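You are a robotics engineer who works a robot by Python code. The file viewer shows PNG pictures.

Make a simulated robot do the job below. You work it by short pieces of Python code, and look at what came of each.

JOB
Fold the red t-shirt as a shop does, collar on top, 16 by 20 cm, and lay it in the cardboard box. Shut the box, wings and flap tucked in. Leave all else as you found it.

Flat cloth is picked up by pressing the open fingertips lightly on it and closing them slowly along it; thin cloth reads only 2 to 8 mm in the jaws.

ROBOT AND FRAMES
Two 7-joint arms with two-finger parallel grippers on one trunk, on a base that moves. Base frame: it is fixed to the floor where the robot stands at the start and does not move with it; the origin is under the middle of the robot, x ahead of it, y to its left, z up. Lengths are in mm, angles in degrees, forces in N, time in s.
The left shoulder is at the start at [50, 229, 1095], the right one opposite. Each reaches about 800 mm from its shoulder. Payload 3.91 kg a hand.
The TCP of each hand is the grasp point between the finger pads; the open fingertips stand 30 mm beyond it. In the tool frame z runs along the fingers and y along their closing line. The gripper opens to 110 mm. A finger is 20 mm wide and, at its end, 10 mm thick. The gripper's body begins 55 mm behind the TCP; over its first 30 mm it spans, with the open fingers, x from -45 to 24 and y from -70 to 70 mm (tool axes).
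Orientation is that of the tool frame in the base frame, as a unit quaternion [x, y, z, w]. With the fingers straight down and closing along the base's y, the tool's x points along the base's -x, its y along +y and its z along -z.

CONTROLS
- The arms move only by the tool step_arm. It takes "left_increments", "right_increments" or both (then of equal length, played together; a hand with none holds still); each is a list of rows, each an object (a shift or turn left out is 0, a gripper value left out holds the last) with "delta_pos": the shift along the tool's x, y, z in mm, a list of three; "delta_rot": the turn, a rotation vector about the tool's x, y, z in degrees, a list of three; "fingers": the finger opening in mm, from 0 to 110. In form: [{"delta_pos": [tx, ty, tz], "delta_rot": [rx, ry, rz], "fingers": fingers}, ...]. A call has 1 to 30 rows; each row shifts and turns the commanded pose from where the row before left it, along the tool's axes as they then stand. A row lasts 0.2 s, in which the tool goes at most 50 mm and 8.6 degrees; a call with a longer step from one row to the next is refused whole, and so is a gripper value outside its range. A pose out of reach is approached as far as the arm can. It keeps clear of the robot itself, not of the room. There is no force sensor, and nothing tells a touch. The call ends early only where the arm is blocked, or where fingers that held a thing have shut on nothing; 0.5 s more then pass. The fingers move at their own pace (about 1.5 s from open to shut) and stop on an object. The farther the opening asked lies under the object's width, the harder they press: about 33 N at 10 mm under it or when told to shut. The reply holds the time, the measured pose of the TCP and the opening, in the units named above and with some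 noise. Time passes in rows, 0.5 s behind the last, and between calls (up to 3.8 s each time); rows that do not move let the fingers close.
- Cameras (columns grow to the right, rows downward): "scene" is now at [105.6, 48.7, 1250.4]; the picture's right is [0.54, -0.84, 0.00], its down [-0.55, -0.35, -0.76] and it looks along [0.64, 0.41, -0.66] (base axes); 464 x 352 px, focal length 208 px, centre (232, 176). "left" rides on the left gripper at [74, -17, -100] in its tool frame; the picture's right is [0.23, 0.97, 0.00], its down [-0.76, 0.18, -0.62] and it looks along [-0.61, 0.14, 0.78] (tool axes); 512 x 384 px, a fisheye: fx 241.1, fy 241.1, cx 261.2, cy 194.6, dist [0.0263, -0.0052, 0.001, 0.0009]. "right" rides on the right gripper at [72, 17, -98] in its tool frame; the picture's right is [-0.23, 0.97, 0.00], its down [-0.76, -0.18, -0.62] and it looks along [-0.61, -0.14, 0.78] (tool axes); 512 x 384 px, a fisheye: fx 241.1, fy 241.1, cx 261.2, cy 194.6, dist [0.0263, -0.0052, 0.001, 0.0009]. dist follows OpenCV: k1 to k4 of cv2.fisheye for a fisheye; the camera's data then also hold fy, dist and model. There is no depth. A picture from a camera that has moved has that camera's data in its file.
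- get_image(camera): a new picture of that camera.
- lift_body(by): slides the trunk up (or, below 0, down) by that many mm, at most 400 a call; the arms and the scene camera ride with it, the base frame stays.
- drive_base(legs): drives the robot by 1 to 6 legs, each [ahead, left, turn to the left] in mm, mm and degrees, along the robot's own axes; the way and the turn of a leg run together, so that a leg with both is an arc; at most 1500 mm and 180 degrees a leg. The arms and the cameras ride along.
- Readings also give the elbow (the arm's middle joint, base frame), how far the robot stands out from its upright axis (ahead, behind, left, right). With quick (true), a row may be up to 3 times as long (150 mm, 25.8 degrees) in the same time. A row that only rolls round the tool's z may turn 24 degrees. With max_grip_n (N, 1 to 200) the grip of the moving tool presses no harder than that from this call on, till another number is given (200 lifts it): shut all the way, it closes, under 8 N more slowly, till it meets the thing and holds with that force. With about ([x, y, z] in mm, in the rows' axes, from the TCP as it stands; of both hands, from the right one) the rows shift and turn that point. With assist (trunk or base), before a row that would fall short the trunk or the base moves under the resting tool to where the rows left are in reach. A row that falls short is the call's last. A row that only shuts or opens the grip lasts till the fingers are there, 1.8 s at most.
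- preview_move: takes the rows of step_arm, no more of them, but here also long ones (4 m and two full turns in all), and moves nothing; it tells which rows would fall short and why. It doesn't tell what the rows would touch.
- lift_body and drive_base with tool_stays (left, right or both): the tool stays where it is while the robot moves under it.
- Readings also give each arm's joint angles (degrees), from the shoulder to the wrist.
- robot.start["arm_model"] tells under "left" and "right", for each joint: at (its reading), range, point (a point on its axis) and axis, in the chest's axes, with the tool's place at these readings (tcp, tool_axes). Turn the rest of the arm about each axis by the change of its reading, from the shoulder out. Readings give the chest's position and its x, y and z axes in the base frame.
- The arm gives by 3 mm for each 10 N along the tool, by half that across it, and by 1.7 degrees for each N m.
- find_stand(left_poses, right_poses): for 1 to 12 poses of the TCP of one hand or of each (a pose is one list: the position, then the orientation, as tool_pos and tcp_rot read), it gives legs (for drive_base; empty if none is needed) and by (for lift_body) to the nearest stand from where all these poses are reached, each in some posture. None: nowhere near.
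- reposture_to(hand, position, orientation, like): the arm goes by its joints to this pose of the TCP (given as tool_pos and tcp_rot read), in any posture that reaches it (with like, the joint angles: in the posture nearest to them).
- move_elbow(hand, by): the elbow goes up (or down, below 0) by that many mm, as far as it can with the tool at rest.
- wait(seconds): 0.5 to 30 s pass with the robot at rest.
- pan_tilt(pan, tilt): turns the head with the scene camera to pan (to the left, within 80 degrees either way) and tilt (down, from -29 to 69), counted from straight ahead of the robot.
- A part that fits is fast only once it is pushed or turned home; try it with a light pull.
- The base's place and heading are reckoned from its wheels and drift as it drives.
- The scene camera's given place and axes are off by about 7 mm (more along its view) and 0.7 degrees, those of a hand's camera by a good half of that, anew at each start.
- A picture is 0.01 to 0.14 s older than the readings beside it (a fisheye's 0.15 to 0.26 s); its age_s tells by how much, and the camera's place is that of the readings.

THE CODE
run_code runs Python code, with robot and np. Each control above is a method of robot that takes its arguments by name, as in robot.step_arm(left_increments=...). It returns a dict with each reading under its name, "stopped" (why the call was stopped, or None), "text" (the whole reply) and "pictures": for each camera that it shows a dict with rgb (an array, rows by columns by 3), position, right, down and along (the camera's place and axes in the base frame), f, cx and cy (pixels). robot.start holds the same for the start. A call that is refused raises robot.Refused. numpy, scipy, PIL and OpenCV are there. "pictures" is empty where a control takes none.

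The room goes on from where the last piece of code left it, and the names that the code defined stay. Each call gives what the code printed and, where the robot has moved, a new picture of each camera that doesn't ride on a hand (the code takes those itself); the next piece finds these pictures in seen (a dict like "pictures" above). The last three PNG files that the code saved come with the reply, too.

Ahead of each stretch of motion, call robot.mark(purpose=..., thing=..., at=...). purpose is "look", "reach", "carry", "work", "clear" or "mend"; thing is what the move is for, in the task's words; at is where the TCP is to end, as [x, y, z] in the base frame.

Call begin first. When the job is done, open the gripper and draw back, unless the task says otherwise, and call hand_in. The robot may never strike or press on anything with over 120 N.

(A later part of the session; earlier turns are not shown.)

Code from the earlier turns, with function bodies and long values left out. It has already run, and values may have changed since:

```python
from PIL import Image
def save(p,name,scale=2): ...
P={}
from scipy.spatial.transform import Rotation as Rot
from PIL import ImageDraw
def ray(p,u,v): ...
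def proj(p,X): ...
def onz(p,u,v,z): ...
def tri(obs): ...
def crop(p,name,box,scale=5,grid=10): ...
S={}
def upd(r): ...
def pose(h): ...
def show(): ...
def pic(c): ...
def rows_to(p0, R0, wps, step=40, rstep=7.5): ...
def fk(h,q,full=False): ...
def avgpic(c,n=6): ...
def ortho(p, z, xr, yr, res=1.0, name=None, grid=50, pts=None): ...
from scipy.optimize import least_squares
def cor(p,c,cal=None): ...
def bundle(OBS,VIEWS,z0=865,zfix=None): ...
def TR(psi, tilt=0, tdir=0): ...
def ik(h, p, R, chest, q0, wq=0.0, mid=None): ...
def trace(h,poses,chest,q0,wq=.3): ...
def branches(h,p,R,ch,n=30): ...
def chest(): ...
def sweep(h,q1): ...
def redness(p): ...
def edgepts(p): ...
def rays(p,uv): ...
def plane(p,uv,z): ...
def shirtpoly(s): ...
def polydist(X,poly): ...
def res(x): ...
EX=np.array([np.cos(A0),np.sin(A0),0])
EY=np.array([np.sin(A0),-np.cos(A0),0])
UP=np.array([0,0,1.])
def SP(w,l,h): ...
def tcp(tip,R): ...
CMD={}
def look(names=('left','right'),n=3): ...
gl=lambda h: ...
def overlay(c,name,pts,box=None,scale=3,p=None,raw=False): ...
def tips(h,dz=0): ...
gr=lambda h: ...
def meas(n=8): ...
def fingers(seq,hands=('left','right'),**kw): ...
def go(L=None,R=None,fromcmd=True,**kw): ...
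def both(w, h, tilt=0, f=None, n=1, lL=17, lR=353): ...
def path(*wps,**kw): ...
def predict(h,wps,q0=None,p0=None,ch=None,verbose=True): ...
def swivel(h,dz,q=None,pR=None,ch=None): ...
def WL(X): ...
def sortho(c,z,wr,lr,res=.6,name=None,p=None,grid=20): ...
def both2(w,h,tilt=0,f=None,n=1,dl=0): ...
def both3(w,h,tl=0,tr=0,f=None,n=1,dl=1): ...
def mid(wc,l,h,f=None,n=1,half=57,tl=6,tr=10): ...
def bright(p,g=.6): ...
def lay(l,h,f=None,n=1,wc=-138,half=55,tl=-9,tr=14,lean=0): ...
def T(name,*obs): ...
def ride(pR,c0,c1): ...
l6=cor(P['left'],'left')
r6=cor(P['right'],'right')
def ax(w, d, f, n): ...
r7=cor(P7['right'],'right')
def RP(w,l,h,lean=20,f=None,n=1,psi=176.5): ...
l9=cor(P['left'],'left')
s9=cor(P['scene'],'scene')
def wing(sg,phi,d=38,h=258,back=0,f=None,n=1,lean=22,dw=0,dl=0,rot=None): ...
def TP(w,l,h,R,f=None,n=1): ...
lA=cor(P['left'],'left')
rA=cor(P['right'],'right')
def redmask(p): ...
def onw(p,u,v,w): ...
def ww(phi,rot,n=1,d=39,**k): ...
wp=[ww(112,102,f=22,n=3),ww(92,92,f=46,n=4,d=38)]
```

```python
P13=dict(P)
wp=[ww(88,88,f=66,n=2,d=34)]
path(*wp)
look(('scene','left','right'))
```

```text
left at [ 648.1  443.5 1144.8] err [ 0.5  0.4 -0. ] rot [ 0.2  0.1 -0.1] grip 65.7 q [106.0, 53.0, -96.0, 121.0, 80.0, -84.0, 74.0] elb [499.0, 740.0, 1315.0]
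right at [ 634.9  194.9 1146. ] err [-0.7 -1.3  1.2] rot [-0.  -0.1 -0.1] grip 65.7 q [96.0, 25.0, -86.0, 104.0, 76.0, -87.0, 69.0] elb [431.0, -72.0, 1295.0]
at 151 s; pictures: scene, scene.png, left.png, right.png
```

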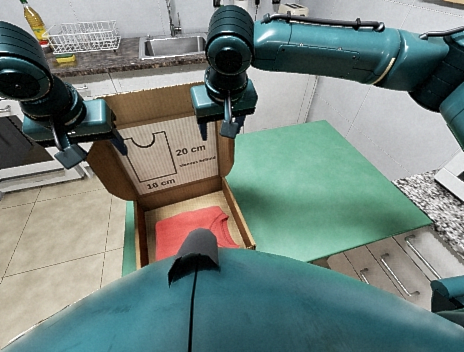

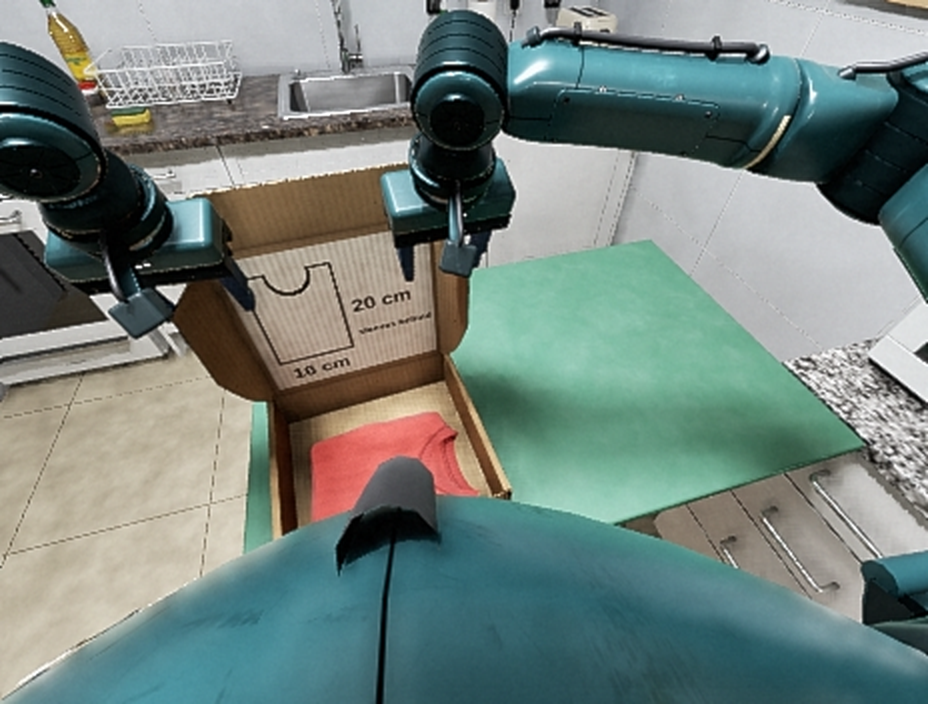

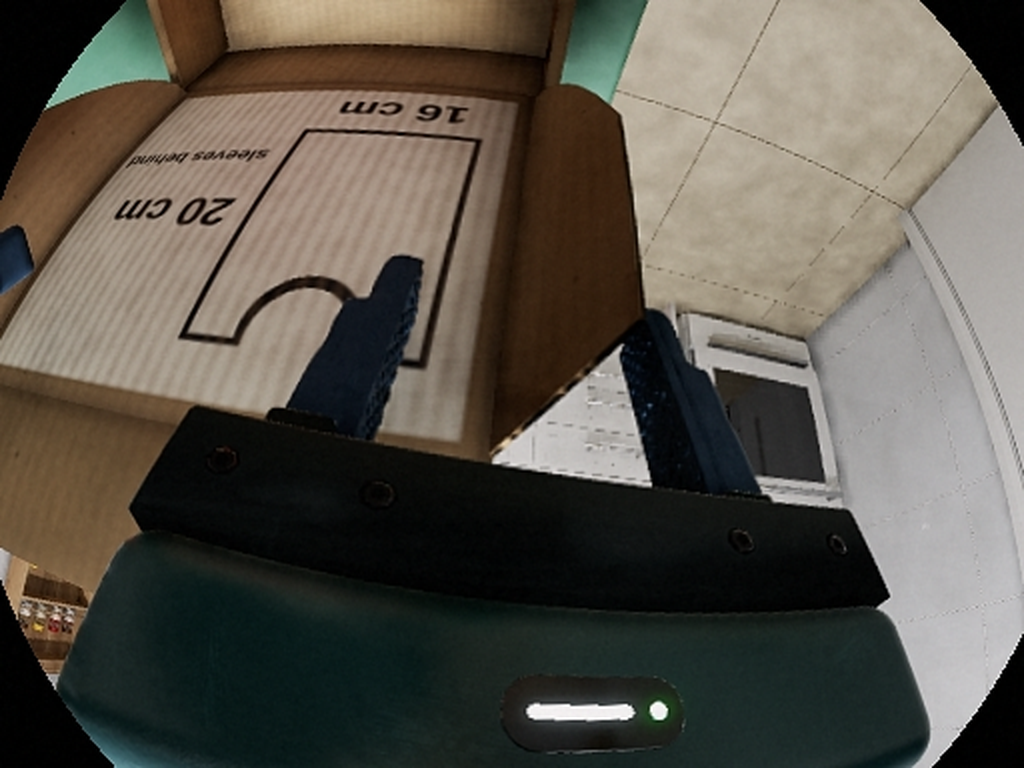

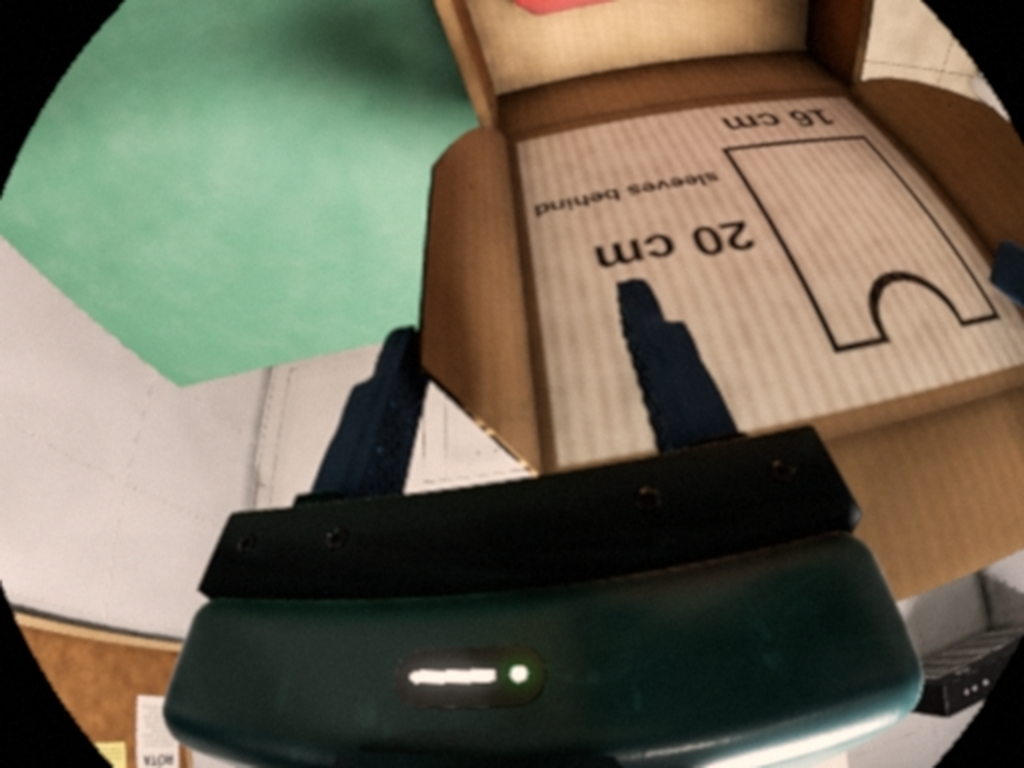

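```python
P14=dict(P)
DIM=dict(hh=67.,Ls=234.,hc=122.,wd=60.,s1=95.,s2=209.,s3=229.,fd=57.,fw=118.,ow=133.5,dep=237.,cw=115.,c0=11.,c1=225.,da=-98.,db=0.,d0=62.,d1=200.)
def boxpts(st,D=DIM):
    w0,l0,yaw,al,pL,pR,pF=[st[k] for k in('w','l','yaw','al','pL','pR','pF')]
    c,s=np.cos(np.radians(yaw)),np.sin(np.radians(yaw));U=c*EX-s*EY;V=s*EX+c*EY   # yaw>0: ccw
    H=SP(w0,l0,D['hh']);a=np.radians(al);Sd=-U*np.cos(a)+UP*np.sin(a);N=-U*np.sin(a)-UP*np.cos(a)  # N: inward normal
    lid=lambda v,s_,n=0:H+V*v+Sd*s_+N*n
    def wg(sg,s_,d):
        p=np.radians(pL if sg<0 else pR);return lid(sg*(D['hc']+d*np.cos(p)),s_,d*np.sin(p))
    def fl(v,d):
        p=np.radians(pF);return lid(v,D['Ls']+d*np.cos(p),d*np.sin(p))
    B=lambda u,v,h:SP(w0,l0,h)+U*u+V*v
    Q={'A':lid(D['da'],D['d0'],1.5),'B':lid(D['db'],D['d0'],1.5),'C':lid(D['db'],D['d1'],1.5),'D':lid(D['da'],D['d1'],1.5)}
    for sg,n in((-1,'L'),(1,'R')):
        Q['cB'+n]=lid(sg*D['cw'],D['c0'],1.5);Q['cT'+n]=lid(sg*D['cw'],D['c1'],1.5)
        Q['w1'+n]=wg(sg,D['s1'],D['wd']);Q['w2'+n]=wg(sg,D['s2'],D['wd']);Q['w3'+n]=wg(sg,D['s3'],1);Q['w0'+n]=wg(sg,3,1)
        Q['lT'+n]=lid(sg*D['hc'],D['Ls']);Q['h'+n]=lid(sg*D['hc'],0)
        Q['f0'+n]=fl(sg*D['fw'],0);Q['f1'+n]=fl(sg*D['fw'],D['fd']-14);Q['f2'+n]=fl(sg*(D['fw']-14),D['fd'])
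        Q['Ft'+n]=B(-D['dep'],sg*D['ow'],D['hh']);Q['Fb'+n]=B(-D['dep'],sg*D['ow'],0);Q['Bt'+n]=B(0,sg*D['ow'],D['hh']);Q['Bb'+n]=B(0,sg*D['ow'],0);Q['Bi'+n]=B(-1.5,sg*(D['ow']-9),3)
    return Q,dict(H=H,U=U,V=V,S=Sd,N=N,lid=lid,wg=wg,fl=fl,B=B)
EDGES=[('A','B'),('B','C'),('D','A'),('hL','hR'),('lTL','lTR'),('f2L','f2R'),('FtL','FtR'),('FbL','FbR')]+[(a+n,b+n) for n in'LR' for a,b in[('w0','w1'),('w1','w2'),('w2','w3'),('h','lT'),('f0','f1'),('f1','f2'),('Ft','Bt'),('Ft','Fb'),('Fb','Bb')]]
def drawbox(c,st,name,p=None,scale=2,box=None,g=1):
    p=p or P[c];q=cor(p,c);box=box or(0,0,p['rgb'].shape[1],p['rgb'].shape[0]);im=Image.fromarray(bright(p,g)['rgb']).crop(box);im=im.resize((im.width*scale,im.height*scale),Image.BICUBIC);d=ImageDraw.Draw(im);Q,_=boxpts(st)
    for a,b in EDGES:
        uv=(proj(q,np.linspace(Q[a],Q[b],12))+.5-np.array(box[:2]))*scale
        if np.isfinite(uv).all(): d.line([tuple(x) for x in uv],fill='cyan',width=1)
    im.save(name)
def fitbox(sets,sts,free,dims=()):
    # sets: list of lists of (cam,name,u,v); sts: list of states
    def unpack(x):
        i=0;o=[]
        for s,f in zip(sts,free):
            s=dict(s)
            for k in f:s[k]=x[i];i+=1
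            o.append(s)
        D=dict(DIM)
        for k in dims:D[k]=x[i];i+=1
        return o,D
    def res(x):
        o,D=unpack(x);r=[]
        for obs,s in zip(sets,o):
            Q,_=boxpts(s,D)
            for cam,n,u,v in obs:
                dist=np.linalg.norm(Q[n]-cam['position']);r+=list((proj(cam,Q[n])-[u,v])/np.hypot(.7,1.0*cam['f']/dist))
        return np.r_[r,[(D[k]-DIM[k])/4 for k in dims]]
    x0=[s[k] for s,f in zip(sts,free) for k in f]+[DIM[k] for k in dims]
    sol=least_squares(res,x0,loss='soft_l1');o,D=unpack(sol.x);print('rms',np.sqrt(np.mean(sol.fun**2)).round(2))
    for s in o:print({k:round(float(v),1) for k,v in s.items()})
    if dims: DIM.update(D);print({k:round(float(D[k]),1) for k in dims})
    return o
lD=cor(P['left'],'left');rD=cor(P['right'],'right');sD=cor(P['scene'],'scene')
now=[(lD,'A',240,70),(lD,'B',151,64.5),(lD,'C',90,168.5),(lD,'D',213,183),(lD,'cBL',259,50),(lD,'cTL',230,220),(lD,'w1L',310.5,57),(lD,'w2L',323,160),(lD,'w3L',245.5,230),(lD,'cBR',95,46),(lD,'BiR',113,25),(lD,'BiL',272,28),
 (rD,'A',432,69),(rD,'B',362,74.5),(rD,'C',418,175),(rD,'D',498,159),(rD,'cBR',257,71),(rD,'w1R',216,83),(rD,'w2R',210,183),(rD,'w3R',267,236),(rD,'cBL',423,48),(rD,'BiR',248,47),(rD,'BiL',404,25),(rD,'w1L',494,44),(sD,'FtR',255.5,247.5),(sD,'BtL',133.5,201),(sD,'BtR',226,179)]
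old=[(r6,'A',425,189.5),(r6,'B',371,200),(r6,'D',458,271),(r6,'cBL',421,165),(r6,'cTL',471,284),(r6,'w1L',474,200),(r6,'w2L',501,262),(r6,'FtL',467.5,26),(r6,'FtR',239,40),(r6,'FbR',241,26),(r6,'BiL',408.5,134),(l6,'BiL',98,29),(l6,'w2R',466,28),(l6,'FtL',66,189),(l6,'BtR',277,41),
 (lA,'FtL',114.5,26),(lA,'FbL',135,11.5),(lA,'FtR',138,139),(rA,'FtR',402.5,35),(rA,'FbR',385,21),(l9,'w1L',414,74),(l9,'cBL',359.5,97),(l9,'cTL',468,296),(l9,'A',376,134),(l9,'B',365,192),(l9,'D',445,268),(l9,'w3L',481,293),(l9,'lTL',484.5,306),(l9,'FtL',146.5,123),(l9,'FbL',159,95),(l9,'BtL',356.5,73),
 (s9,'w2L',72.5,138),(s9,'w2R',238,114),(s9,'lTR',213,107.5),(s9,'lTL',95,124.5),(s9,'f2L',91,93),(s9,'f2R',202,81),(s9,'f1R',209,88),(s9,'D',115,136),(s9,'C',161,129),(s9,'A',137,178),(r7,'FtL',375.5,77),(r7,'FtR',81.5,66)]
ST0=dict(w=10,l=-245,yaw=0,al=90,pL=0,pR=0,pF=0);ST=dict(w=3,l=-241,yaw=3,al=90,pL=55,pR=55,pF=0)
ST0,ST=fitbox([old,now],[ST0,ST],[['w','l','yaw','al'],['w','l','yaw','al','pL','pR']],dims=list(DIM))
drawbox('left',ST,'a.png',g=.7);drawbox('right',ST,'b.png',g=.7);drawbox('scene',ST,'c.png',scale=4,box=(40,60,280,290))
```

```text
rms 1.65
{'w': 7.9, 'l': -244.4, 'yaw': -0.3, 'al': 90.2, 'pL': 0.0, 'pR': 0.0, 'pF': 0.0}
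{'w': 5.2, 'l': -240.5, 'yaw': 3.6, 'al': 90.5, 'pL': 54.7, 'pR': 62.0, 'pF': 0.0}
{'hh': 69.0, 'Ls': 234.3, 'hc': 121.8, 'wd': 58.9, 's1': 98.0, 's2': 204.6, 's3': 226.8, 'fd': 58.5, 'fw': 115.8, 'ow': 133.9, 'dep': 236.2, 'cw': 112.6, 'c0': 13.0, 'c1': 223.8, 'da': -96.6, 'db': -0.2, 'd0': 61.5, 'd1': 199.5}
at 151 s; pictures: a.png, b.png, c.png
```

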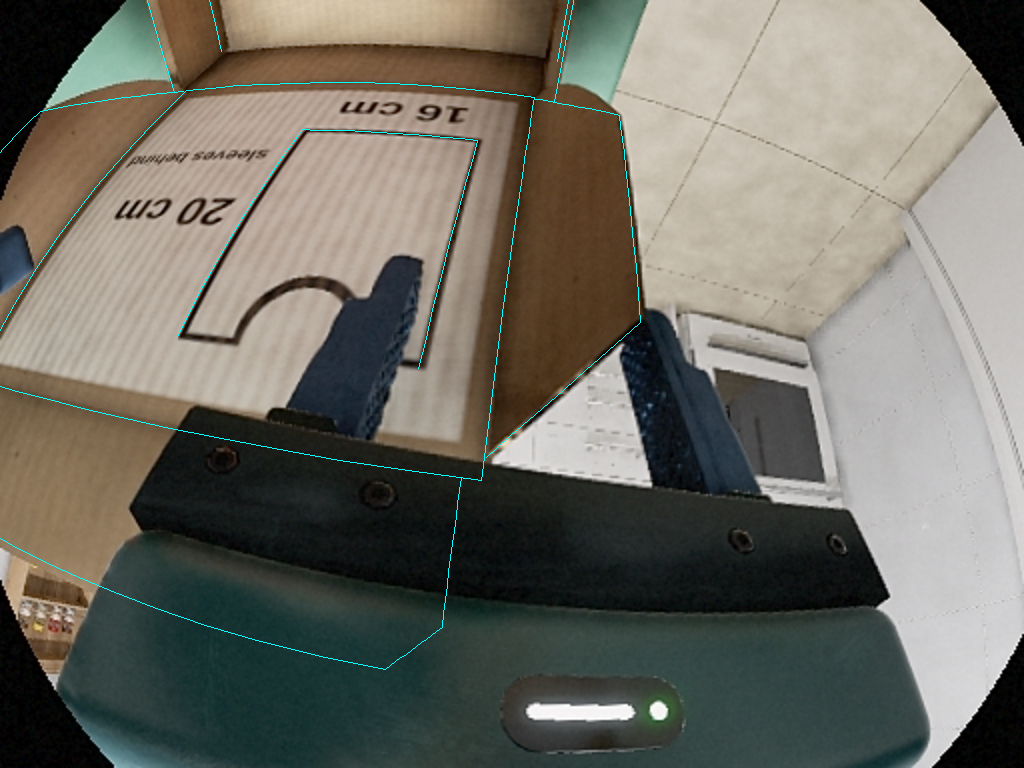

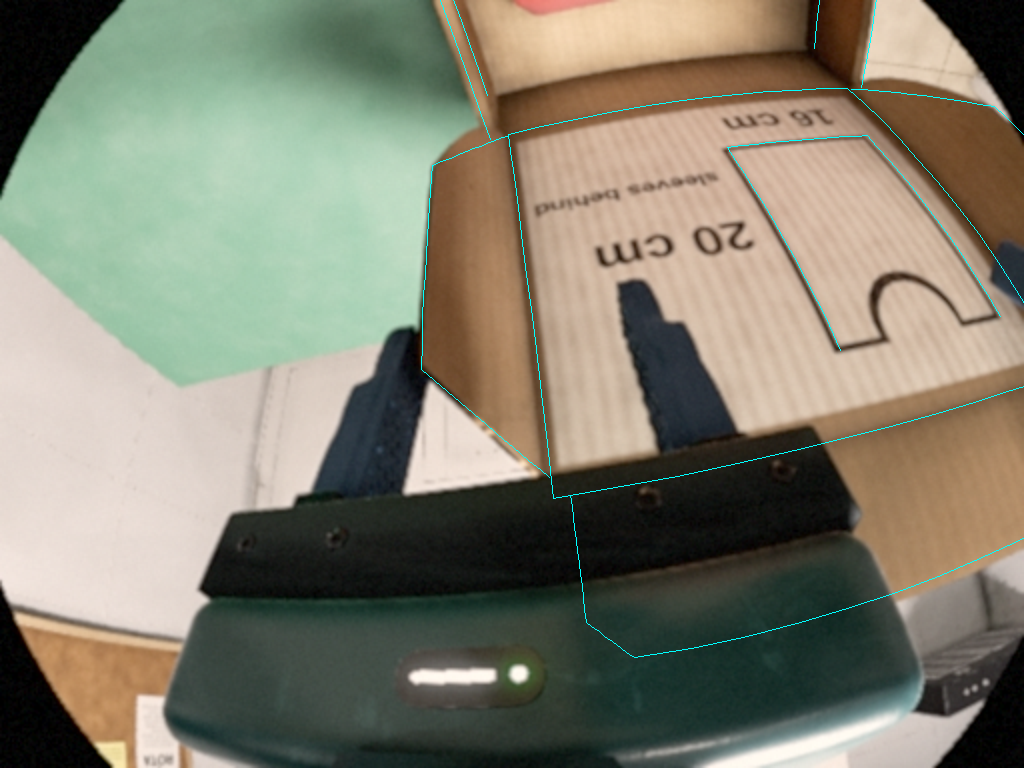

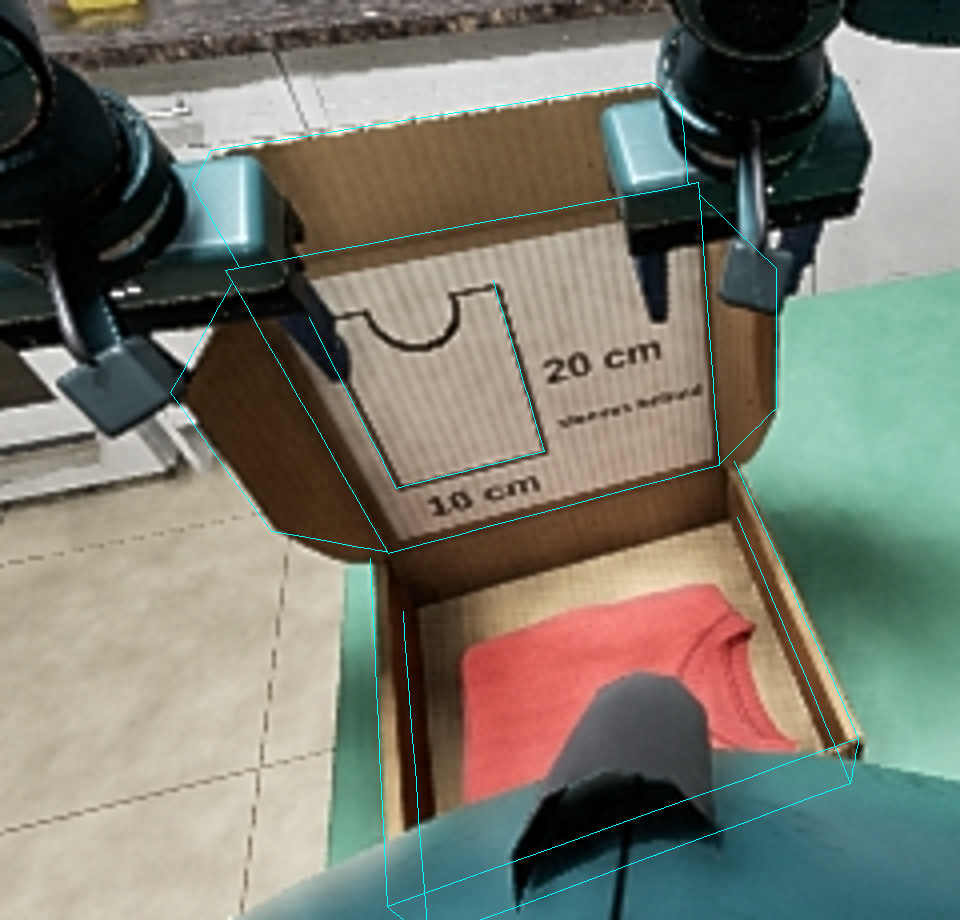

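```python
def boxcloud(st):
    Q,F=boxpts(st);D=DIM;C={}
    C['lid']=np.array([F['lid'](v,s) for v in np.linspace(-D['hc'],D['hc'],50) for s in np.linspace(0,D['Ls'],48)])
    C['flap']=np.array([F['fl'](v,d) for v in np.linspace(-D['fw'],D['fw'],60) for d in np.linspace(0,D['fd'],16)])
    prof=lambda s:np.interp(s,[0,20,45,70,D['s1'],D['s2'],D['s3']],[0,20,40,52,D['wd'],D['wd'],0])
    for sg,n in((-1,'wingL'),(1,'wingR')): C[n]=np.array([F['wg'](sg,s,prof(s)*k) for s in np.linspace(0,D['s3'],60) for k in np.linspace(0,1,16)])
    hs=np.linspace(0,67,12)
    C['walls']=np.array([F['B'](u,sg*v,h) for sg in(-1,1) for v in(D['ow']-8,D['ow']-1.5) for u in np.linspace(-D['dep'],0,50) for h in hs]+[F['B'](u,v,h) for u in(-D['dep']+1.5,0) for v in np.linspace(-D['ow'],D['ow'],56) for h in hs])
    return C
def gparts(h,o):
    cy=-20 if h=='left' else 20
    return {'f+':((-10,10),(o/2,o/2+10),(8,30)),'f-':((-10,10),(-o/2-10,-o/2),(8,30)),'F+':((-11,11),(o/2,o/2+17),(-55,8)),'F-':((-11,11),(-o/2-17,-o/2),(-55,8)),
      'body':((-24,24),(-72,72),(-112,-55)),'motor':((-48,-24),(-28,28),(-118,-58)),'cam':((64,104),(cy-20,cy+20),(-134,-92)),'stalk':((24,80),(cy/2-14,cy/2+14),(-160,-120)),'wrist':((-46,46),(-46,46),(-240,-112))}
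def clear(h,p,R,o,st,lim=8,C=None):
    C=C or boxcloud(st);out=[]
    for cn,X in C.items():
        Y=R.inv().apply(X-p)
        for gn,b in gparts(h,o).items():
            b=np.array(b,float);e=np.maximum(b[:,0]-Y,Y-b[:,1]);d=np.where((e<0).all(1),e.max(1),np.linalg.norm(np.maximum(e,0),axis=1)).min()-1.5
            if d<lim: out.append((gn,cn,round(float(d),1)))
    return out
def check(h,wps,sts,p0=None,o0=None,sub=4,lim=5):
    p,R=p0 or CMD[h];o=S[h+'_gripper_width'] if o0 is None else o0
    if isinstance(sts,dict): sts=[sts]*len(wps)
    prev=sts[0]
    for i,(w,st) in enumerate(zip(wps,sts)):
        rv=(R.inv()*w[1]).as_rotvec();o1=o if w[2] is None else w[2];worst={}
        for s in np.linspace(0,1,sub+1)[1:]:
            si={k:prev[k]+(st[k]-prev[k])*s for k in st}
            for g,c,d in clear(h,p+(np.array(w[0])-p)*s,R*Rot.from_rotvec(rv*s),o+(o1-o)*s,si,lim): worst[(g,c)]=min(d,worst.get((g,c),99))
        if worst: print(h,i,worst)
        p,R,o,prev=np.array(w[0]),w[1],o1,st
def frame(x,z):
    z=z/np.linalg.norm(z);x=x-(x@z)*z;x/=np.linalg.norm(x);return Rot.from_matrix(np.stack([x,np.cross(z,x),z],1))
Q,F=boxpts(ST)
def flapgrip(phi,rot,d=32,v=25,f=None,n=1,lat=15,down=0,back=0,st=None):
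    Q,F=boxpts(st or ST);dv=lambda a:F['S']*np.cos(np.radians(a))+F['N']*np.sin(np.radians(a))
    a=dv(rot)*np.cos(np.radians(lat))+F['V']*np.sin(np.radians(lat));R=frame(F['V'],-a)
    tip=F['lid'](v,DIM['Ls'])+dv(phi)*d+a*back-UP*down
    return (tcp(tip,R),R,f,n)
pR,RR_=CMD['right'];pL,RL_=CMD['left']
Rw=[(pR+UP*45-EX*5,RR_,56,2),(pR+UP*115-EX*15-EY*25,TR(205,18,215),40,4),flapgrip(0,0,back=52,f=28,n=8),flapgrip(0,0,back=12,f=22,n=3),flapgrip(0,0,f=14,n=1),flapgrip(0,0,d=31,f=7,n=2)]
Lw=[(pL+UP*45-EX*5,RL_,66,2),(pL+UP*55-EX*5-EY*50,TR(180,18,170),66,4),(pL+UP*55+EX*25-EY*85,TR(195,12,140),66,8)]
check('right',Rw,ST);check('left',Lw,ST)
q=predict('right',Rw+[flapgrip(45,52),flapgrip(75,80),flapgrip(105,85)]);q=predict('left',Lw)
```

```text
right 0 {('f-', 'wingR'): -1.2}
right 5 {('f+', 'flap'): 2.0, ('f-', 'flap'): 2.0, ('F+', 'flap'): 2.0, ('F-', 'flap'): 2.0}
r [ 631.  197. 1190.] [100.  25. -83. 102.  81. -91.  68.] err 0.0 marg 24 elb [ 430.  -69. 1317.]
r [ 622.  222. 1260.] [104.  22. -75.  93.  96. -93.  37.] err 0.0 marg 22 elb [ 433.  -56. 1337.]
r [ 689.  268. 1274.] [ 104.    1.  -72.   51.  102. -103.  -45.] err 0.0 marg 12 elb [ 469.   52. 1343.]
r [ 689.  279. 1236.] [100.   2. -74.  56. 100. -99. -43.] err 0.0 marg 16 elb [ 473.   46. 1321.]
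r [ 689.  282. 1224.] [ 98.   2. -74.  57.  99. -98. -43.] err 0.0 marg 17 elb [ 474.   45. 1315.]
r [ 689.  282. 1223.] [ 98.   2. -74.  57.  99. -98. -43.] err 0.0 marg 17 elb [ 474.   45. 1314.]
r [ 643.  282. 1204.] [ 96.  23. -85. 116.  49. -71.  -9.] err 0.0 marg 28 elb [ 438.  -61. 1294.]
r [ 629.  282. 1177.] [ 86.  24. -97. 126.   1. -75.   5.] err 0.0 marg 18 elb [ 435.  -67. 1240.]
r [ 628.  282. 1158.] [  82.   24. -101.  125.  -11.  -76.    8.] err 0.0 marg 19 elb [ 434.  -65. 1220.]
l [ 643.  443. 1190.] [110.  53. -93. 120.  86. -89.  73.] err 0.0 marg 24 elb [ 495.  739. 1333.]
l [ 646.  493. 1200.] [111.  61. -92. 118.  92. -90.  68.] err 0.0 marg 25 elb [ 466.  772. 1323.]
l [ 678.  526. 1200.] [109.  63. -92. 105. 100. -91.  69.] err 0.0 marg 24 elb [ 462.  778. 1316.]
at 151 s; pictures: none, as the robot has not moved
```

```python
for w in Rw: print(np.round(w[0],1), np.round(w[1].as_quat(),3).tolist(), w[2:], )
for w in Lw: print(np.round(w[0],1), np.round(w[1].as_quat(),3).tolist(), w[2:], )
look(('left','right'))
p=avgpic('scene');drawbox('scene',ST,'scene.png')
show()
```

```text
[ 630.6  196.5 1189.8] [0.013, 0.982, -0.002, 0.191] (56, 2)
[ 622.1  222.1 1259.8] [-0.214, 0.964, 0.06, 0.145] (40, 4)
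[ 689.1  268.2 1274.5] [0.701, -0.701, -0.096, -0.089] (28, 8)
[ 688.7  278.6 1235.8] [0.701, -0.701, -0.096, -0.089] (22, 3)
[ 688.6  281.7 1224.3] [0.701, -0.701, -0.096, -0.089] (14, 1)
[ 688.6  281.7 1223.3] [0.701, -0.701, -0.096, -0.089] (7, 2)
[ 642.7  443.4 1189.8] [0.047, 0.98, -0.009, 0.191] (66, 2)
[ 645.7  493.3 1199.8] [0.0, 0.988, -0.027, 0.154] (66, 4)
[ 677.8  526.4 1199.8] [-0.13, 0.986, -0.077, 0.071] (66, 8)
left [648.1, 443.5, 1144.8] [0.048, 0.981, -0.008, 0.19] 65.7 [105.6, 53.4, -96.5, 121.1, 80.0, -84.2, 73.9] elb [499.1, 740.1, 1315.1]
right [634.9, 194.9, 1146.0] [0.014, 0.981, -0.003, 0.192] 65.7 [96.1, 25.3, -86.4, 103.8, 76.2, -86.7, 68.9] elb [431.1, -71.9, 1294.9]
t 151.4 chest [168.1, 330.8, 1263.3] base [166.3, 329.3, -11.3]
at 151 s; pictures: left.png, right.png, scene.png
```

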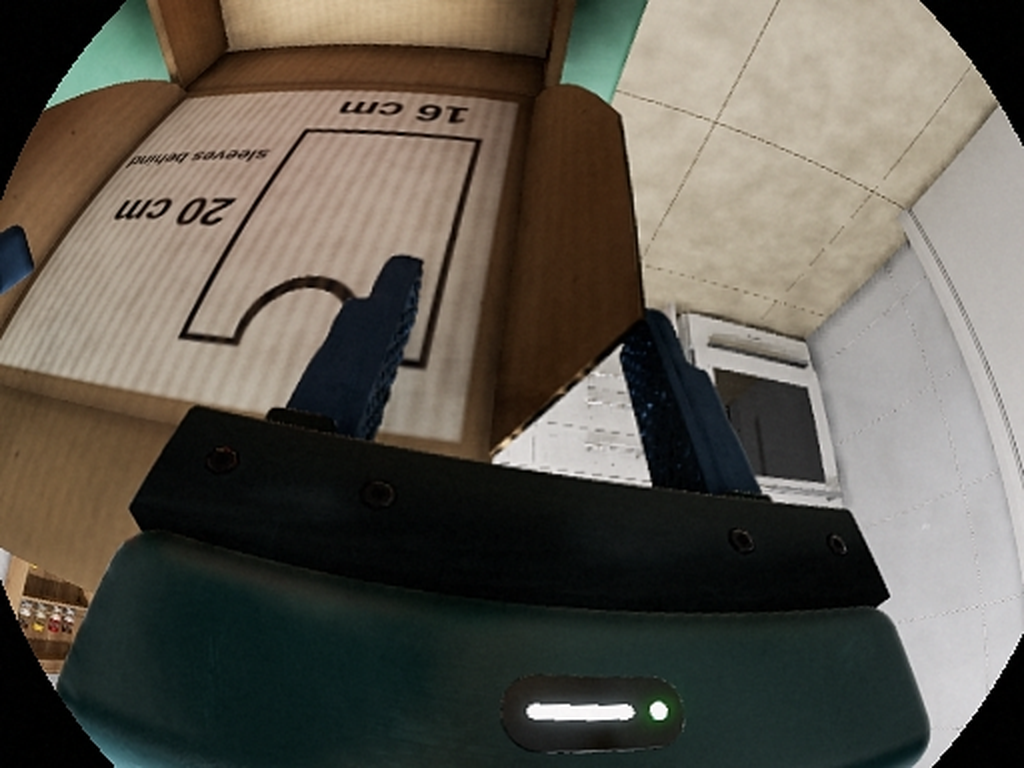

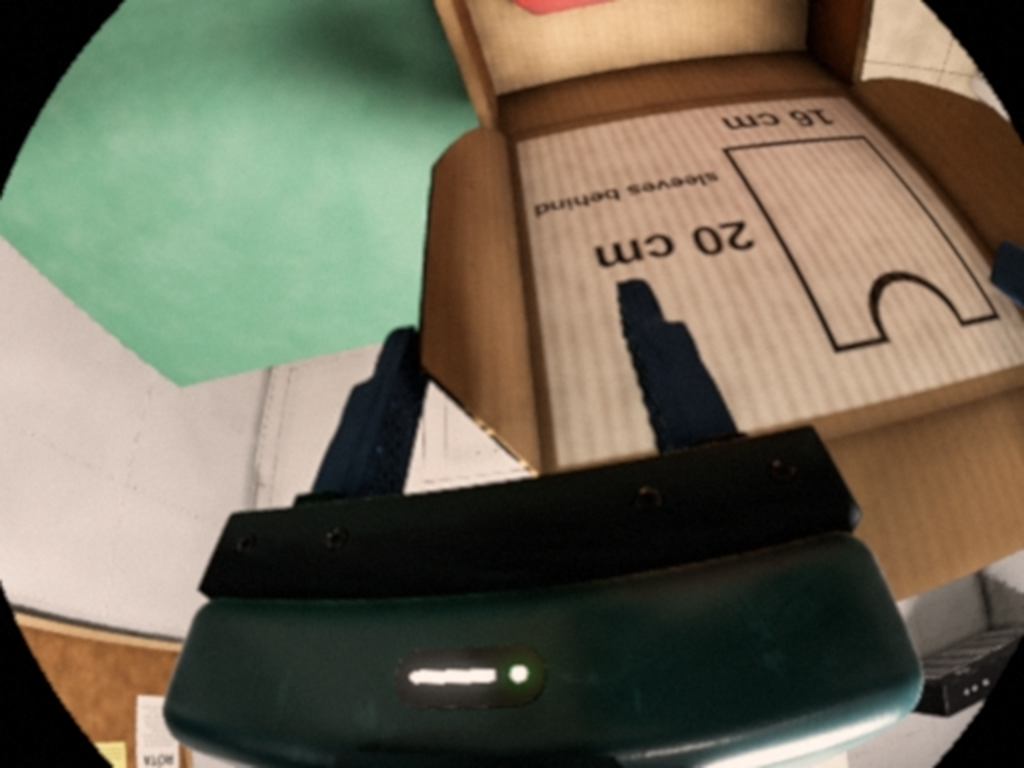

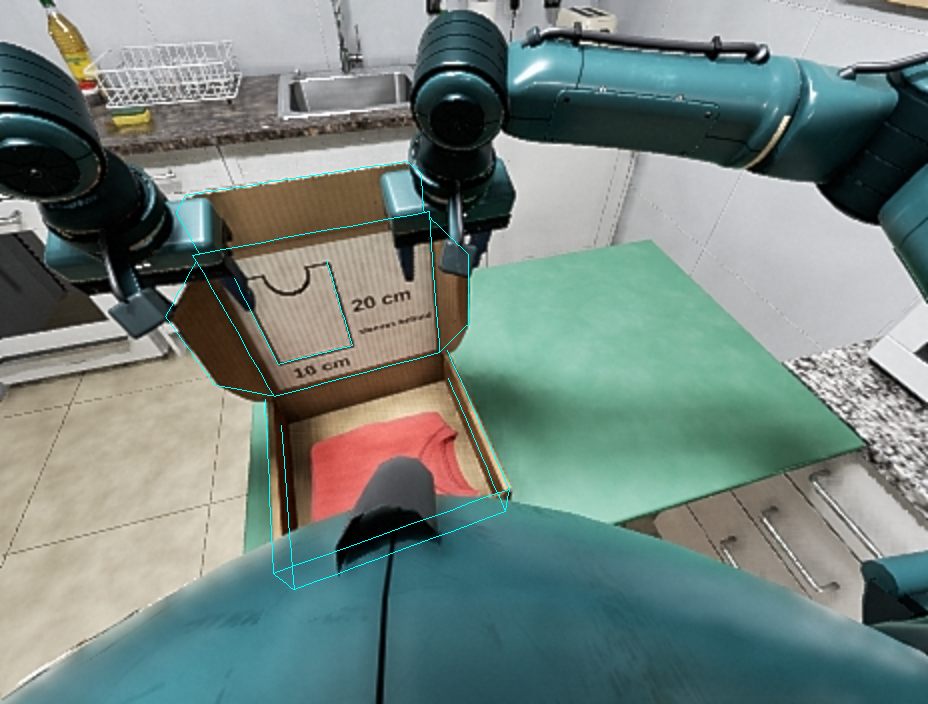

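```python
rad=np.radians
def deepest(R,o,sgs,nrm):
    cs=np.array([[x,sg*y,29] for sg in sgs for x in(-8.5,8.5) for y in(o/2+.5,o/2+9)],float);W=R.apply(cs);return W[np.argmin(W@nrm)]
def wingpt(F,sg,phi,s,d,gap=0):
    p=rad(phi);nW=sg*F['V']*np.sin(p)-F['N']*np.cos(p)
    return F['lid'](sg*(DIM['hc']+d*np.cos(p)),s,d*np.sin(p))+nW*(1.5+gap),nW
def vgripL(al,phi,gam,s=186,d=37,beta=35,gap=0,lgap=0,back=0,n=1,st=None,pre=0):
    st=dict(st or ST,al=al);Q,F=boxpts(st);b=rad(beta);g=rad(gam)
    e=F['V']*np.sin(b)+F['N']*np.cos(b);z=-F['S']*np.cos(g)+e*np.sin(g);x=F['S']*np.sin(g)+e*np.cos(g);R=frame(x,z)
    X,nW=wingpt(F,-1,phi,s-pre,d,gap);sg=1 if R.apply([0,1,0])@nW>0 else -1
    o=60
    for _ in range(8):
        p=X-deepest(R,o,[sg],nW);ni=(p+deepest(R,o,[-sg],-F['N'])-F['H'])@F['N'];o+=(ni+1.5+lgap)/np.sin(b)
    return (p-back*z,R,o,n)
def pushR(al,phi,s=186,d=37,gap=0,lean=27,yaw=20,pitch=0,n=1,o=4,st=None,pre=0,up=0):
    st=dict(st or ST,al=al);Q,F=boxpts(st)
    x=F['V']*np.cos(rad(yaw))-F['U']*np.sin(rad(yaw));a=UP*np.cos(rad(lean))+F['V']*np.sin(rad(lean));R=frame(x,-a)
    R=Rot.from_rotvec(-F['V']*rad(-pitch))*R   # pitch>0: top toward the robot
    X,nW=wingpt(F,1,phi,s-pre,d,gap)
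    return (X-deepest(R,o,[1,-1],nW)+UP*up,R,o,n)
def vflap(al,phi,th=25,d=36,v=20,lat=15,gap=0,lgap=0,back=0,n=1,st=None,o=None):
    st=dict(st or ST,al=al);Q,F=boxpts(st);p_=rad(phi)
    a0=UP*np.cos(rad(th))-F['U']*np.sin(rad(th));a=a0*np.cos(rad(lat))+F['V']*np.sin(rad(lat));R=frame(F['V'],-a)
    nF=F['S']*np.sin(p_)-F['N']*np.cos(p_);X=F['lid'](v,DIM['Ls']+d*np.cos(p_),d*np.sin(p_))+nF*(1.5+gap)
    y=R.apply([0,1,0]);sg=1 if y@F['U']<0 else -1
    oo=o or 60
    for _ in range(1 if o else 10):
        p=X-deepest(R,oo,[sg],nF)
        if o: break
        ni=(p+deepest(R,oo,[-sg],-F['N'])-F['H'])@F['N'];oo+=(ni+1.5+lgap)/abs(y@F['N'])
    return (p+back*a,R,oo,n)
Q,F=boxpts(ST);print('pitch test',pushR(90,90,pitch=20)[1].apply([0,0,-1])@F['U'])
for ch in (chest(),chest()+[-60*.98,60*.2,0,0],chest()+[-120*.98,120*.2,0,0]):
    print('--',ch.round())
    L=[vgripL(90.5,55,35,gap=4,lgap=3,back=50),vgripL(90.5,55,35,gap=4,lgap=3),vgripL(90.5,96,35),vgripL(55,96,55),vgripL(20,96,75)]
    print([round(w[2]) for w in L]);predict('left',L,ch=ch)
    Rr=[pushR(90.5,62,gap=5),pushR(90.5,96),pushR(55,96),pushR(20,96),vflap(20,50,gap=3),vflap(15,106),vflap(9.5,102)]
    print([round(w[2]) for w in Rr]);predict('right',Rr,ch=ch)
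```

```text
pitch test -0.30474217910701146
-- [ 168.  331. 1263.  -11.]
[54, 54, 66, 66, 66]
l [ 719.  469. 1175.] [  99.   39.  -93.   59.  128. -108.   74.] err 0.0 marg 7 elb [ 544.  670. 1300.]
l [ 695.  453. 1134.] [  95.   42.  -94.   69.  128. -100.   77.] err 0.0 marg 15 elb [ 538.  686. 1283.]
l [ 689.  420. 1134.] [ 95.  39. -94.  70. 129. -98.  81.] err 0.0 marg 17 elb [ 545.  671. 1284.]
l [ 578.  423. 1093.] [ 91.  62. -93. 116. 115. -69.  85.] err 0.0 marg 28 elb [ 473.  774. 1266.]
l [514. 423. 999.] [  78.   71. -102.  133.   84.  -44.   80.] err 0.0 marg 11 elb [ 430.  805. 1235.]
[4, 4, 4, 4, 36, 56, 64]
r [ 665.  146. 1136.] [ 86.  31. -76.  79. 106. -85. -31.] err 0.0 marg 30 elb [ 415.  -98. 1250.]
r [ 658.  171. 1136.] [ 86.  29. -77.  82. 106. -83. -27.] err 0.0 marg 32 elb [ 420.  -91. 1250.]
r [ 556.  171. 1081.] [ 79.  43. -79. 110. 100. -74. -16.] err 0.0 marg 34 elb [ 364. -145. 1223.]
r [506. 171. 978.] [ 68.  48. -87. 117.  87. -62. -15.] err 0.0 marg 27 elb [ 331. -158. 1181.]
r [ 436.  295. 1030.] [ 76.  20. -97. 140.  44. -86.  16.] err 0.0 marg 4 elb [ 439.  -45. 1188.]
r [472. 295. 993.] [  73.   22. -100.  132.   40.  -78.   10.] err 0.0 marg 12 elb [ 430.  -53. 1175.]
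r [472. 295. 973.] [  71.   22. -103.  130.   37.  -76.   10.] err 0.0 marg 14 elb [ 426.  -53. 1164.]
-- [ 109.  343. 1263.  -11.]
[54, 54, 66, 66, 66]
l [ 719.  469. 1175.] [  99.   15. -115.   13.  140. -115.   51.] err 15.0 marg 0 elb [ 511.  559. 1303.]
l [ 695.  453. 1134.] [ 101.   26. -114.   42.  141. -103.   61.] err 0.0 marg 12 elb [ 504.  619. 1309.]
l [ 689.  420. 1134.] [ 101.   24. -113.   43.  142. -101.   65.] err 0.0 marg 14 elb [ 506.  607. 1310.]
l [ 578.  423. 1093.] [ 108.   52. -115.  101.  129.  -63.   72.] err 0.0 marg 32 elb [ 443.  747. 1318.]
l [514. 423. 999.] [ 101.   61. -125.  121.  101.  -35.   70.] err 0.0 marg 22 elb [ 417.  782. 1283.]
[4, 4, 4, 4, 36, 56, 64]
r [ 665.  146. 1136.] [ 88.  21. -76.  57. 105. -89. -43.] err 0.0 marg 26 elb [ 386.  -41. 1256.]
r [ 658.  171. 1136.] [ 87.  20. -76.  61. 105. -87. -38.] err 0.0 marg 28 elb [ 388.  -37. 1255.]
r [ 556.  171. 1081.] [ 79.  37. -78.  94. 101. -77. -25.] err 0.0 marg 38 elb [ 329. -111. 1220.]
r [506. 171. 978.] [ 68.  43. -84. 103.  92. -66. -24.] err 0.0 marg 41 elb [ 295. -128. 1177.]
r [ 436.  295. 1030.] [ 77.  25. -94. 131.  49. -78.   5.] err 0.0 marg 13 elb [ 369.  -55. 1197.]
r [472. 295. 993.] [ 74.  24. -96. 122.  46. -71.  -1.] err 0.0 marg 22 elb [ 366.  -53. 1181.]
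r [472. 295. 973.] [ 72.  24. -98. 121.  43. -70.  -0.] err 0.0 marg 23 elb [ 363.  -52. 1171.]
-- [  50.  355. 1263.  -11.]
[54, 54, 66, 66, 66]
l [ 719.  469. 1175.] [  97.   16.  -82.   16.  111. -113.   57.] err 48.2 marg 2 elb [ 453.  578. 1302.]
l [ 695.  453. 1134.] [  91.   15.  -73.   16.  101. -114.   56.] err 27.7 marg 1 elb [ 455.  568. 1276.]
l [ 689.  420. 1134.] [  90.   11.  -65.   16.   95. -115.   59.] err 26.6 marg 0 elb [ 454.  551. 1272.]
l [ 578.  423. 1093.] [ 67.  41. -56.  84.  99. -93.  77.] err 0.0 marg 22 elb [ 408.  711. 1179.]
l [514. 423. 999.] [ 48.  53. -57. 108.  87. -68.  66.] err 0.0 marg 36 elb [ 344.  772. 1139.]
[4, 4, 4, 4, 36, 56, 64]
r [ 665.  146. 1136.] [ 92.   2. -76.  16. 104. -94. -63.] err 4.1 marg 14 elb [ 360.   68. 1279.]
r [ 658.  171. 1136.] [  99.  -23.  -79.    2.  103. -104.  -99.] err 226.6 marg 0 elb [ 350.  203. 1310.]
r [ 556.  171. 1081.] [  88.  -23.  -90.    2.   96. -115. -151.] err 349.1 marg 0 elb [ 354.  203. 1256.]
r [506. 171. 978.] [  73.  -23.  -91.    2.   97. -115. -172.] err 416.8 marg 0 elb [ 342.  205. 1183.]
r [ 436.  295. 1030.] [  83.  -23.  -89.    2.   93.  -95. -172.] err 376.7 marg 0 elb [ 352.  203. 1229.]
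r [472. 295. 993.] [  97.  -23.  -89.    2.   92.  -94. -172.] err 408.2 marg 0 elb [ 352.  203. 1297.]
r [472. 295. 973.] [ 112.  -23.  -93.    2.   88. -105. -172.] err 497.3 marg 0 elb [ 335.  207. 1366.]
at 151 s; pictures: none, as the robot has not moved
```

```python
def prev(h,wps,shift=0):
    hd=rad(S['robot x, y, heading'][2]);dv=np.array([np.cos(hd),np.sin(hd),0])*shift
    p,R=pose(h);rows=[]
    for w in wps:
        t=np.array(w[0])+dv;rows.append({'delta_pos':R.inv().apply(t-p).tolist(),'delta_rot':np.degrees((R.inv()*w[1]).as_rotvec()).tolist()});p,R=t,w[1]
    print(h,shift,robot.preview_move(**{h+'_increments':rows})['text'][:600])
crease=[flapgrip(20,27),flapgrip(45,52),flapgrip(75,80),flapgrip(105,85)]
for sh in(0,60):
    prev('right',Rw+crease,sh)
    prev('right',[Rw[0],Rw[1],pushR(90.5,62,gap=5,up=60),pushR(90.5,96),pushR(55,96),pushR(20,96),pushR(20,96,gap=15,up=80),vflap(20,50,gap=3,back=40),vflap(20,50,gap=3),vflap(15,106),vflap(9.5,102)],sh)
    prev('left',[Lw[0],Lw[1],vgripL(90.5,55,30,gap=4,lgap=3,s=240),vgripL(90.5,96,30),vgripL(55,96,52),vgripL(20,96,75)],sh)
```

```text
right 0 every row is in reach
right 0 right hand would fall short: row 8 (row 8: joint 4 at its end (1 is at the shoulder); short by 18.0 mm and 5.0 degrees; another posture of the arm reaches the last pose; with assist the robot looks for a place from which the rows are in reach)
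left 0 every row is in reach
right 60 right hand would fall short: row 3 (row 3: the arm is stretched; short by 6.0 mm and 4.0 degrees; another posture of the arm reaches the last pose; with assist the robot looks for a place from which the rows are in reach)
right 60 every row is in reach
left 60 every row is in reach
at 151 s; pictures: scene
```

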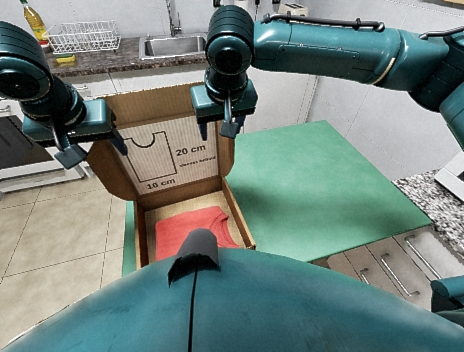

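```python
Q,F=boxpts(ST)
Rw[0]=(CMD['right'][0]+UP*45+F['V']*1.5,CMD['right'][1],66,2)
check('right',Rw[:3],ST);check('left',Lw,ST)
robot.mark(purpose='reach',thing='flap of the cardboard box',at=[float(x) for x in Rw[-1][0]])
go(Lw,Rw[:3])
look();p=avgpic('scene');drawbox('right',ST,'right.png');drawbox('left',ST,'left.png');drawbox('scene',ST,'scene.png')
```

```text
right 0 {('f-', 'wingR'): 0.5}
left at [ 678.1  527.  1200.1] err [0.3 0.6 0.3] rot [-0.1  0.  -0.2] grip 65.7 q [109.0, 63.0, -92.0, 104.0, 100.0, -91.0, 69.0] elb [462.0, 778.0, 1315.0]
right at [ 687.6  267.  1275.2] err [-1.5 -1.2  0.7] rot [0.1 0.1 0.1] grip 27.7 q [103.0, 1.0, -71.0, 52.0, 101.0, -103.0, -45.0] elb [470.0, 50.0, 1341.0]
at 155 s; pictures: scene, right.png, left.png, scene.png
```

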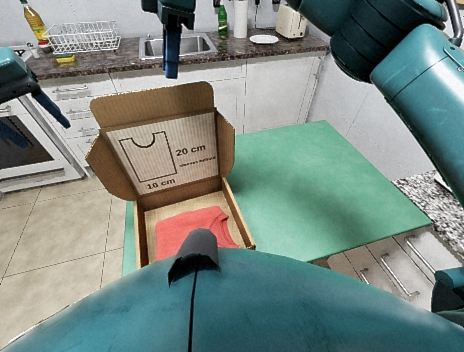

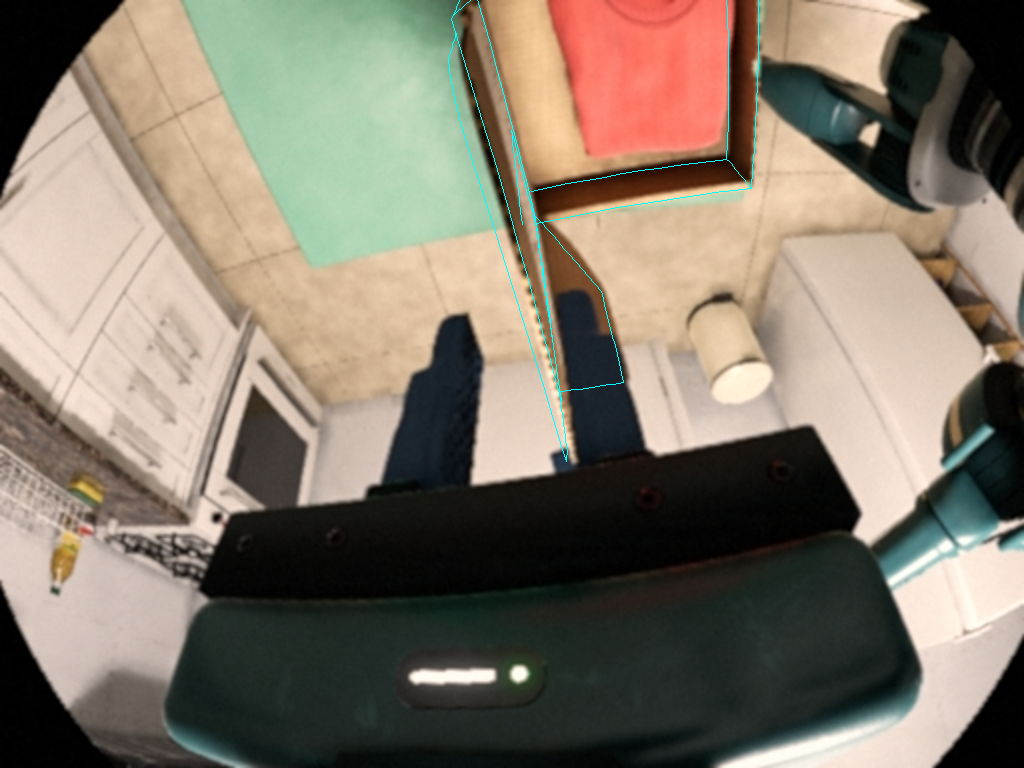

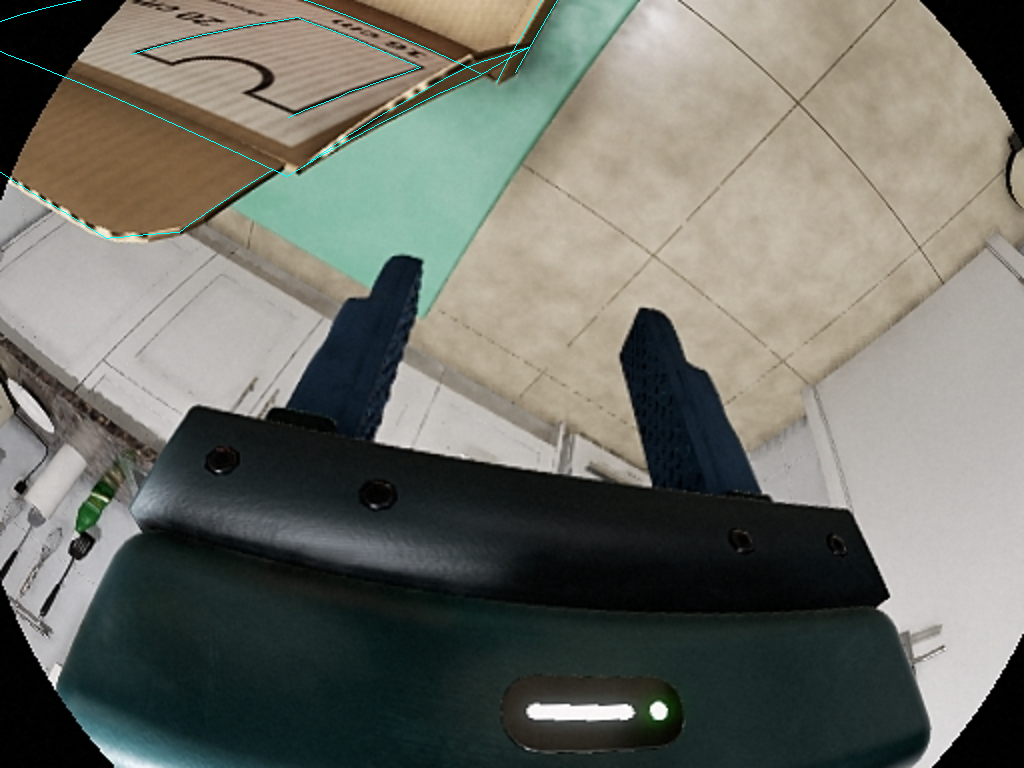

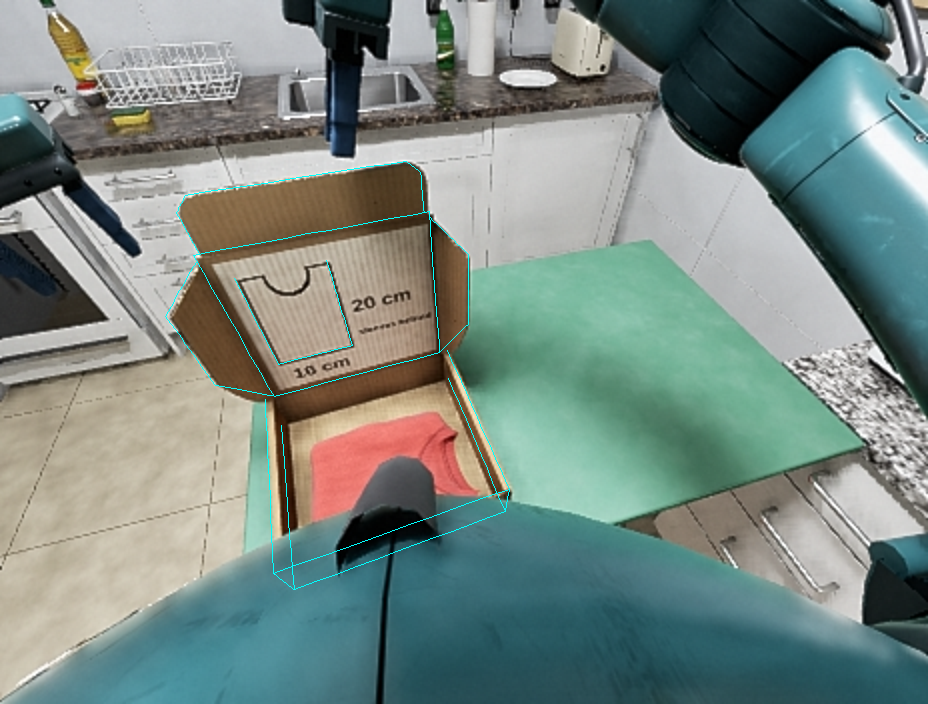

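```python
st2=dict(ST,w=ST['w']-2.0)
ent=[flapgrip(0,0,back=12,f=20,n=3,st=st2),flapgrip(0,0,back=1,f=13,n=1,st=st2),flapgrip(0,0,f=7,n=2,st=st2)]
cre=[flapgrip(ph,ro,down=dn,n=3,st=st2) for ph,ro,dn in((12,19,1),(28,35,2.5),(45,52,3),(62,68,3),(78,80,3),(92,88,3),(104,95,3))]
predict('right',ent+cre);prev('right',ent+cre)
for w in ent+cre: print(w[0].round(1))
```

```text
r [ 687.  279. 1236.] [ 99.   2. -73.  57.  99. -99. -43.] err 0.0 marg 16 elb [ 474.   45. 1318.]
r [ 687.  282. 1225.] [ 98.   2. -73.  58.  99. -98. -42.] err 0.0 marg 17 elb [ 474.   44. 1312.]
r [ 687.  282. 1224.] [ 98.   2. -73.  58.  99. -98. -42.] err 0.0 marg 17 elb [ 474.   44. 1312.]
r [ 670.  282. 1221.] [ 97.  13. -75.  84.  87. -85. -31.] err 0.0 marg 30 elb [ 461.  -11. 1305.]
r [ 655.  282. 1213.] [ 96.  19. -78. 102.  71. -77. -21.] err 0.0 marg 38 elb [ 448.  -42. 1297.]
r [ 641.  282. 1201.] [ 93.  23. -83. 116.  48. -73. -10.] err 0.0 marg 28 elb [ 439.  -61. 1282.]
r [ 631.  282. 1187.] [ 88.  24. -90. 124.  21. -74.  -1.] err 0.0 marg 20 elb [ 436.  -68. 1255.]
r [ 626.  282. 1173.] [ 83.  24. -96. 126.  -1. -76.   4.] err 0.0 marg 18 elb [ 433.  -68. 1226.]
r [ 625.  282. 1161.] [  79.   24. -100.  125.  -15.  -76.    6.] err 0.0 marg 19 elb [ 431.  -66. 1206.]
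r [ 626.  282. 1151.] [  76.   24. -104.  122.  -28.  -76.    9.] err 0.0 marg 22 elb [ 428.  -63. 1190.]
right 0 every row is in reach
[ 686.7  278.7 1235.8]
[ 686.6  281.5 1225.2]
[ 686.6  281.8 1224.3]
[ 670.5  281.8 1221.1]
[ 654.9  281.7 1213.1]
[ 640.9  281.7 1201.2]
[ 631.1  281.7 1186.7]
[ 626.3  281.7 1172.5]
[ 625.1  281.7 1160.7]
[ 626.   281.7 1150.6]
at 155 s; pictures: scene
```

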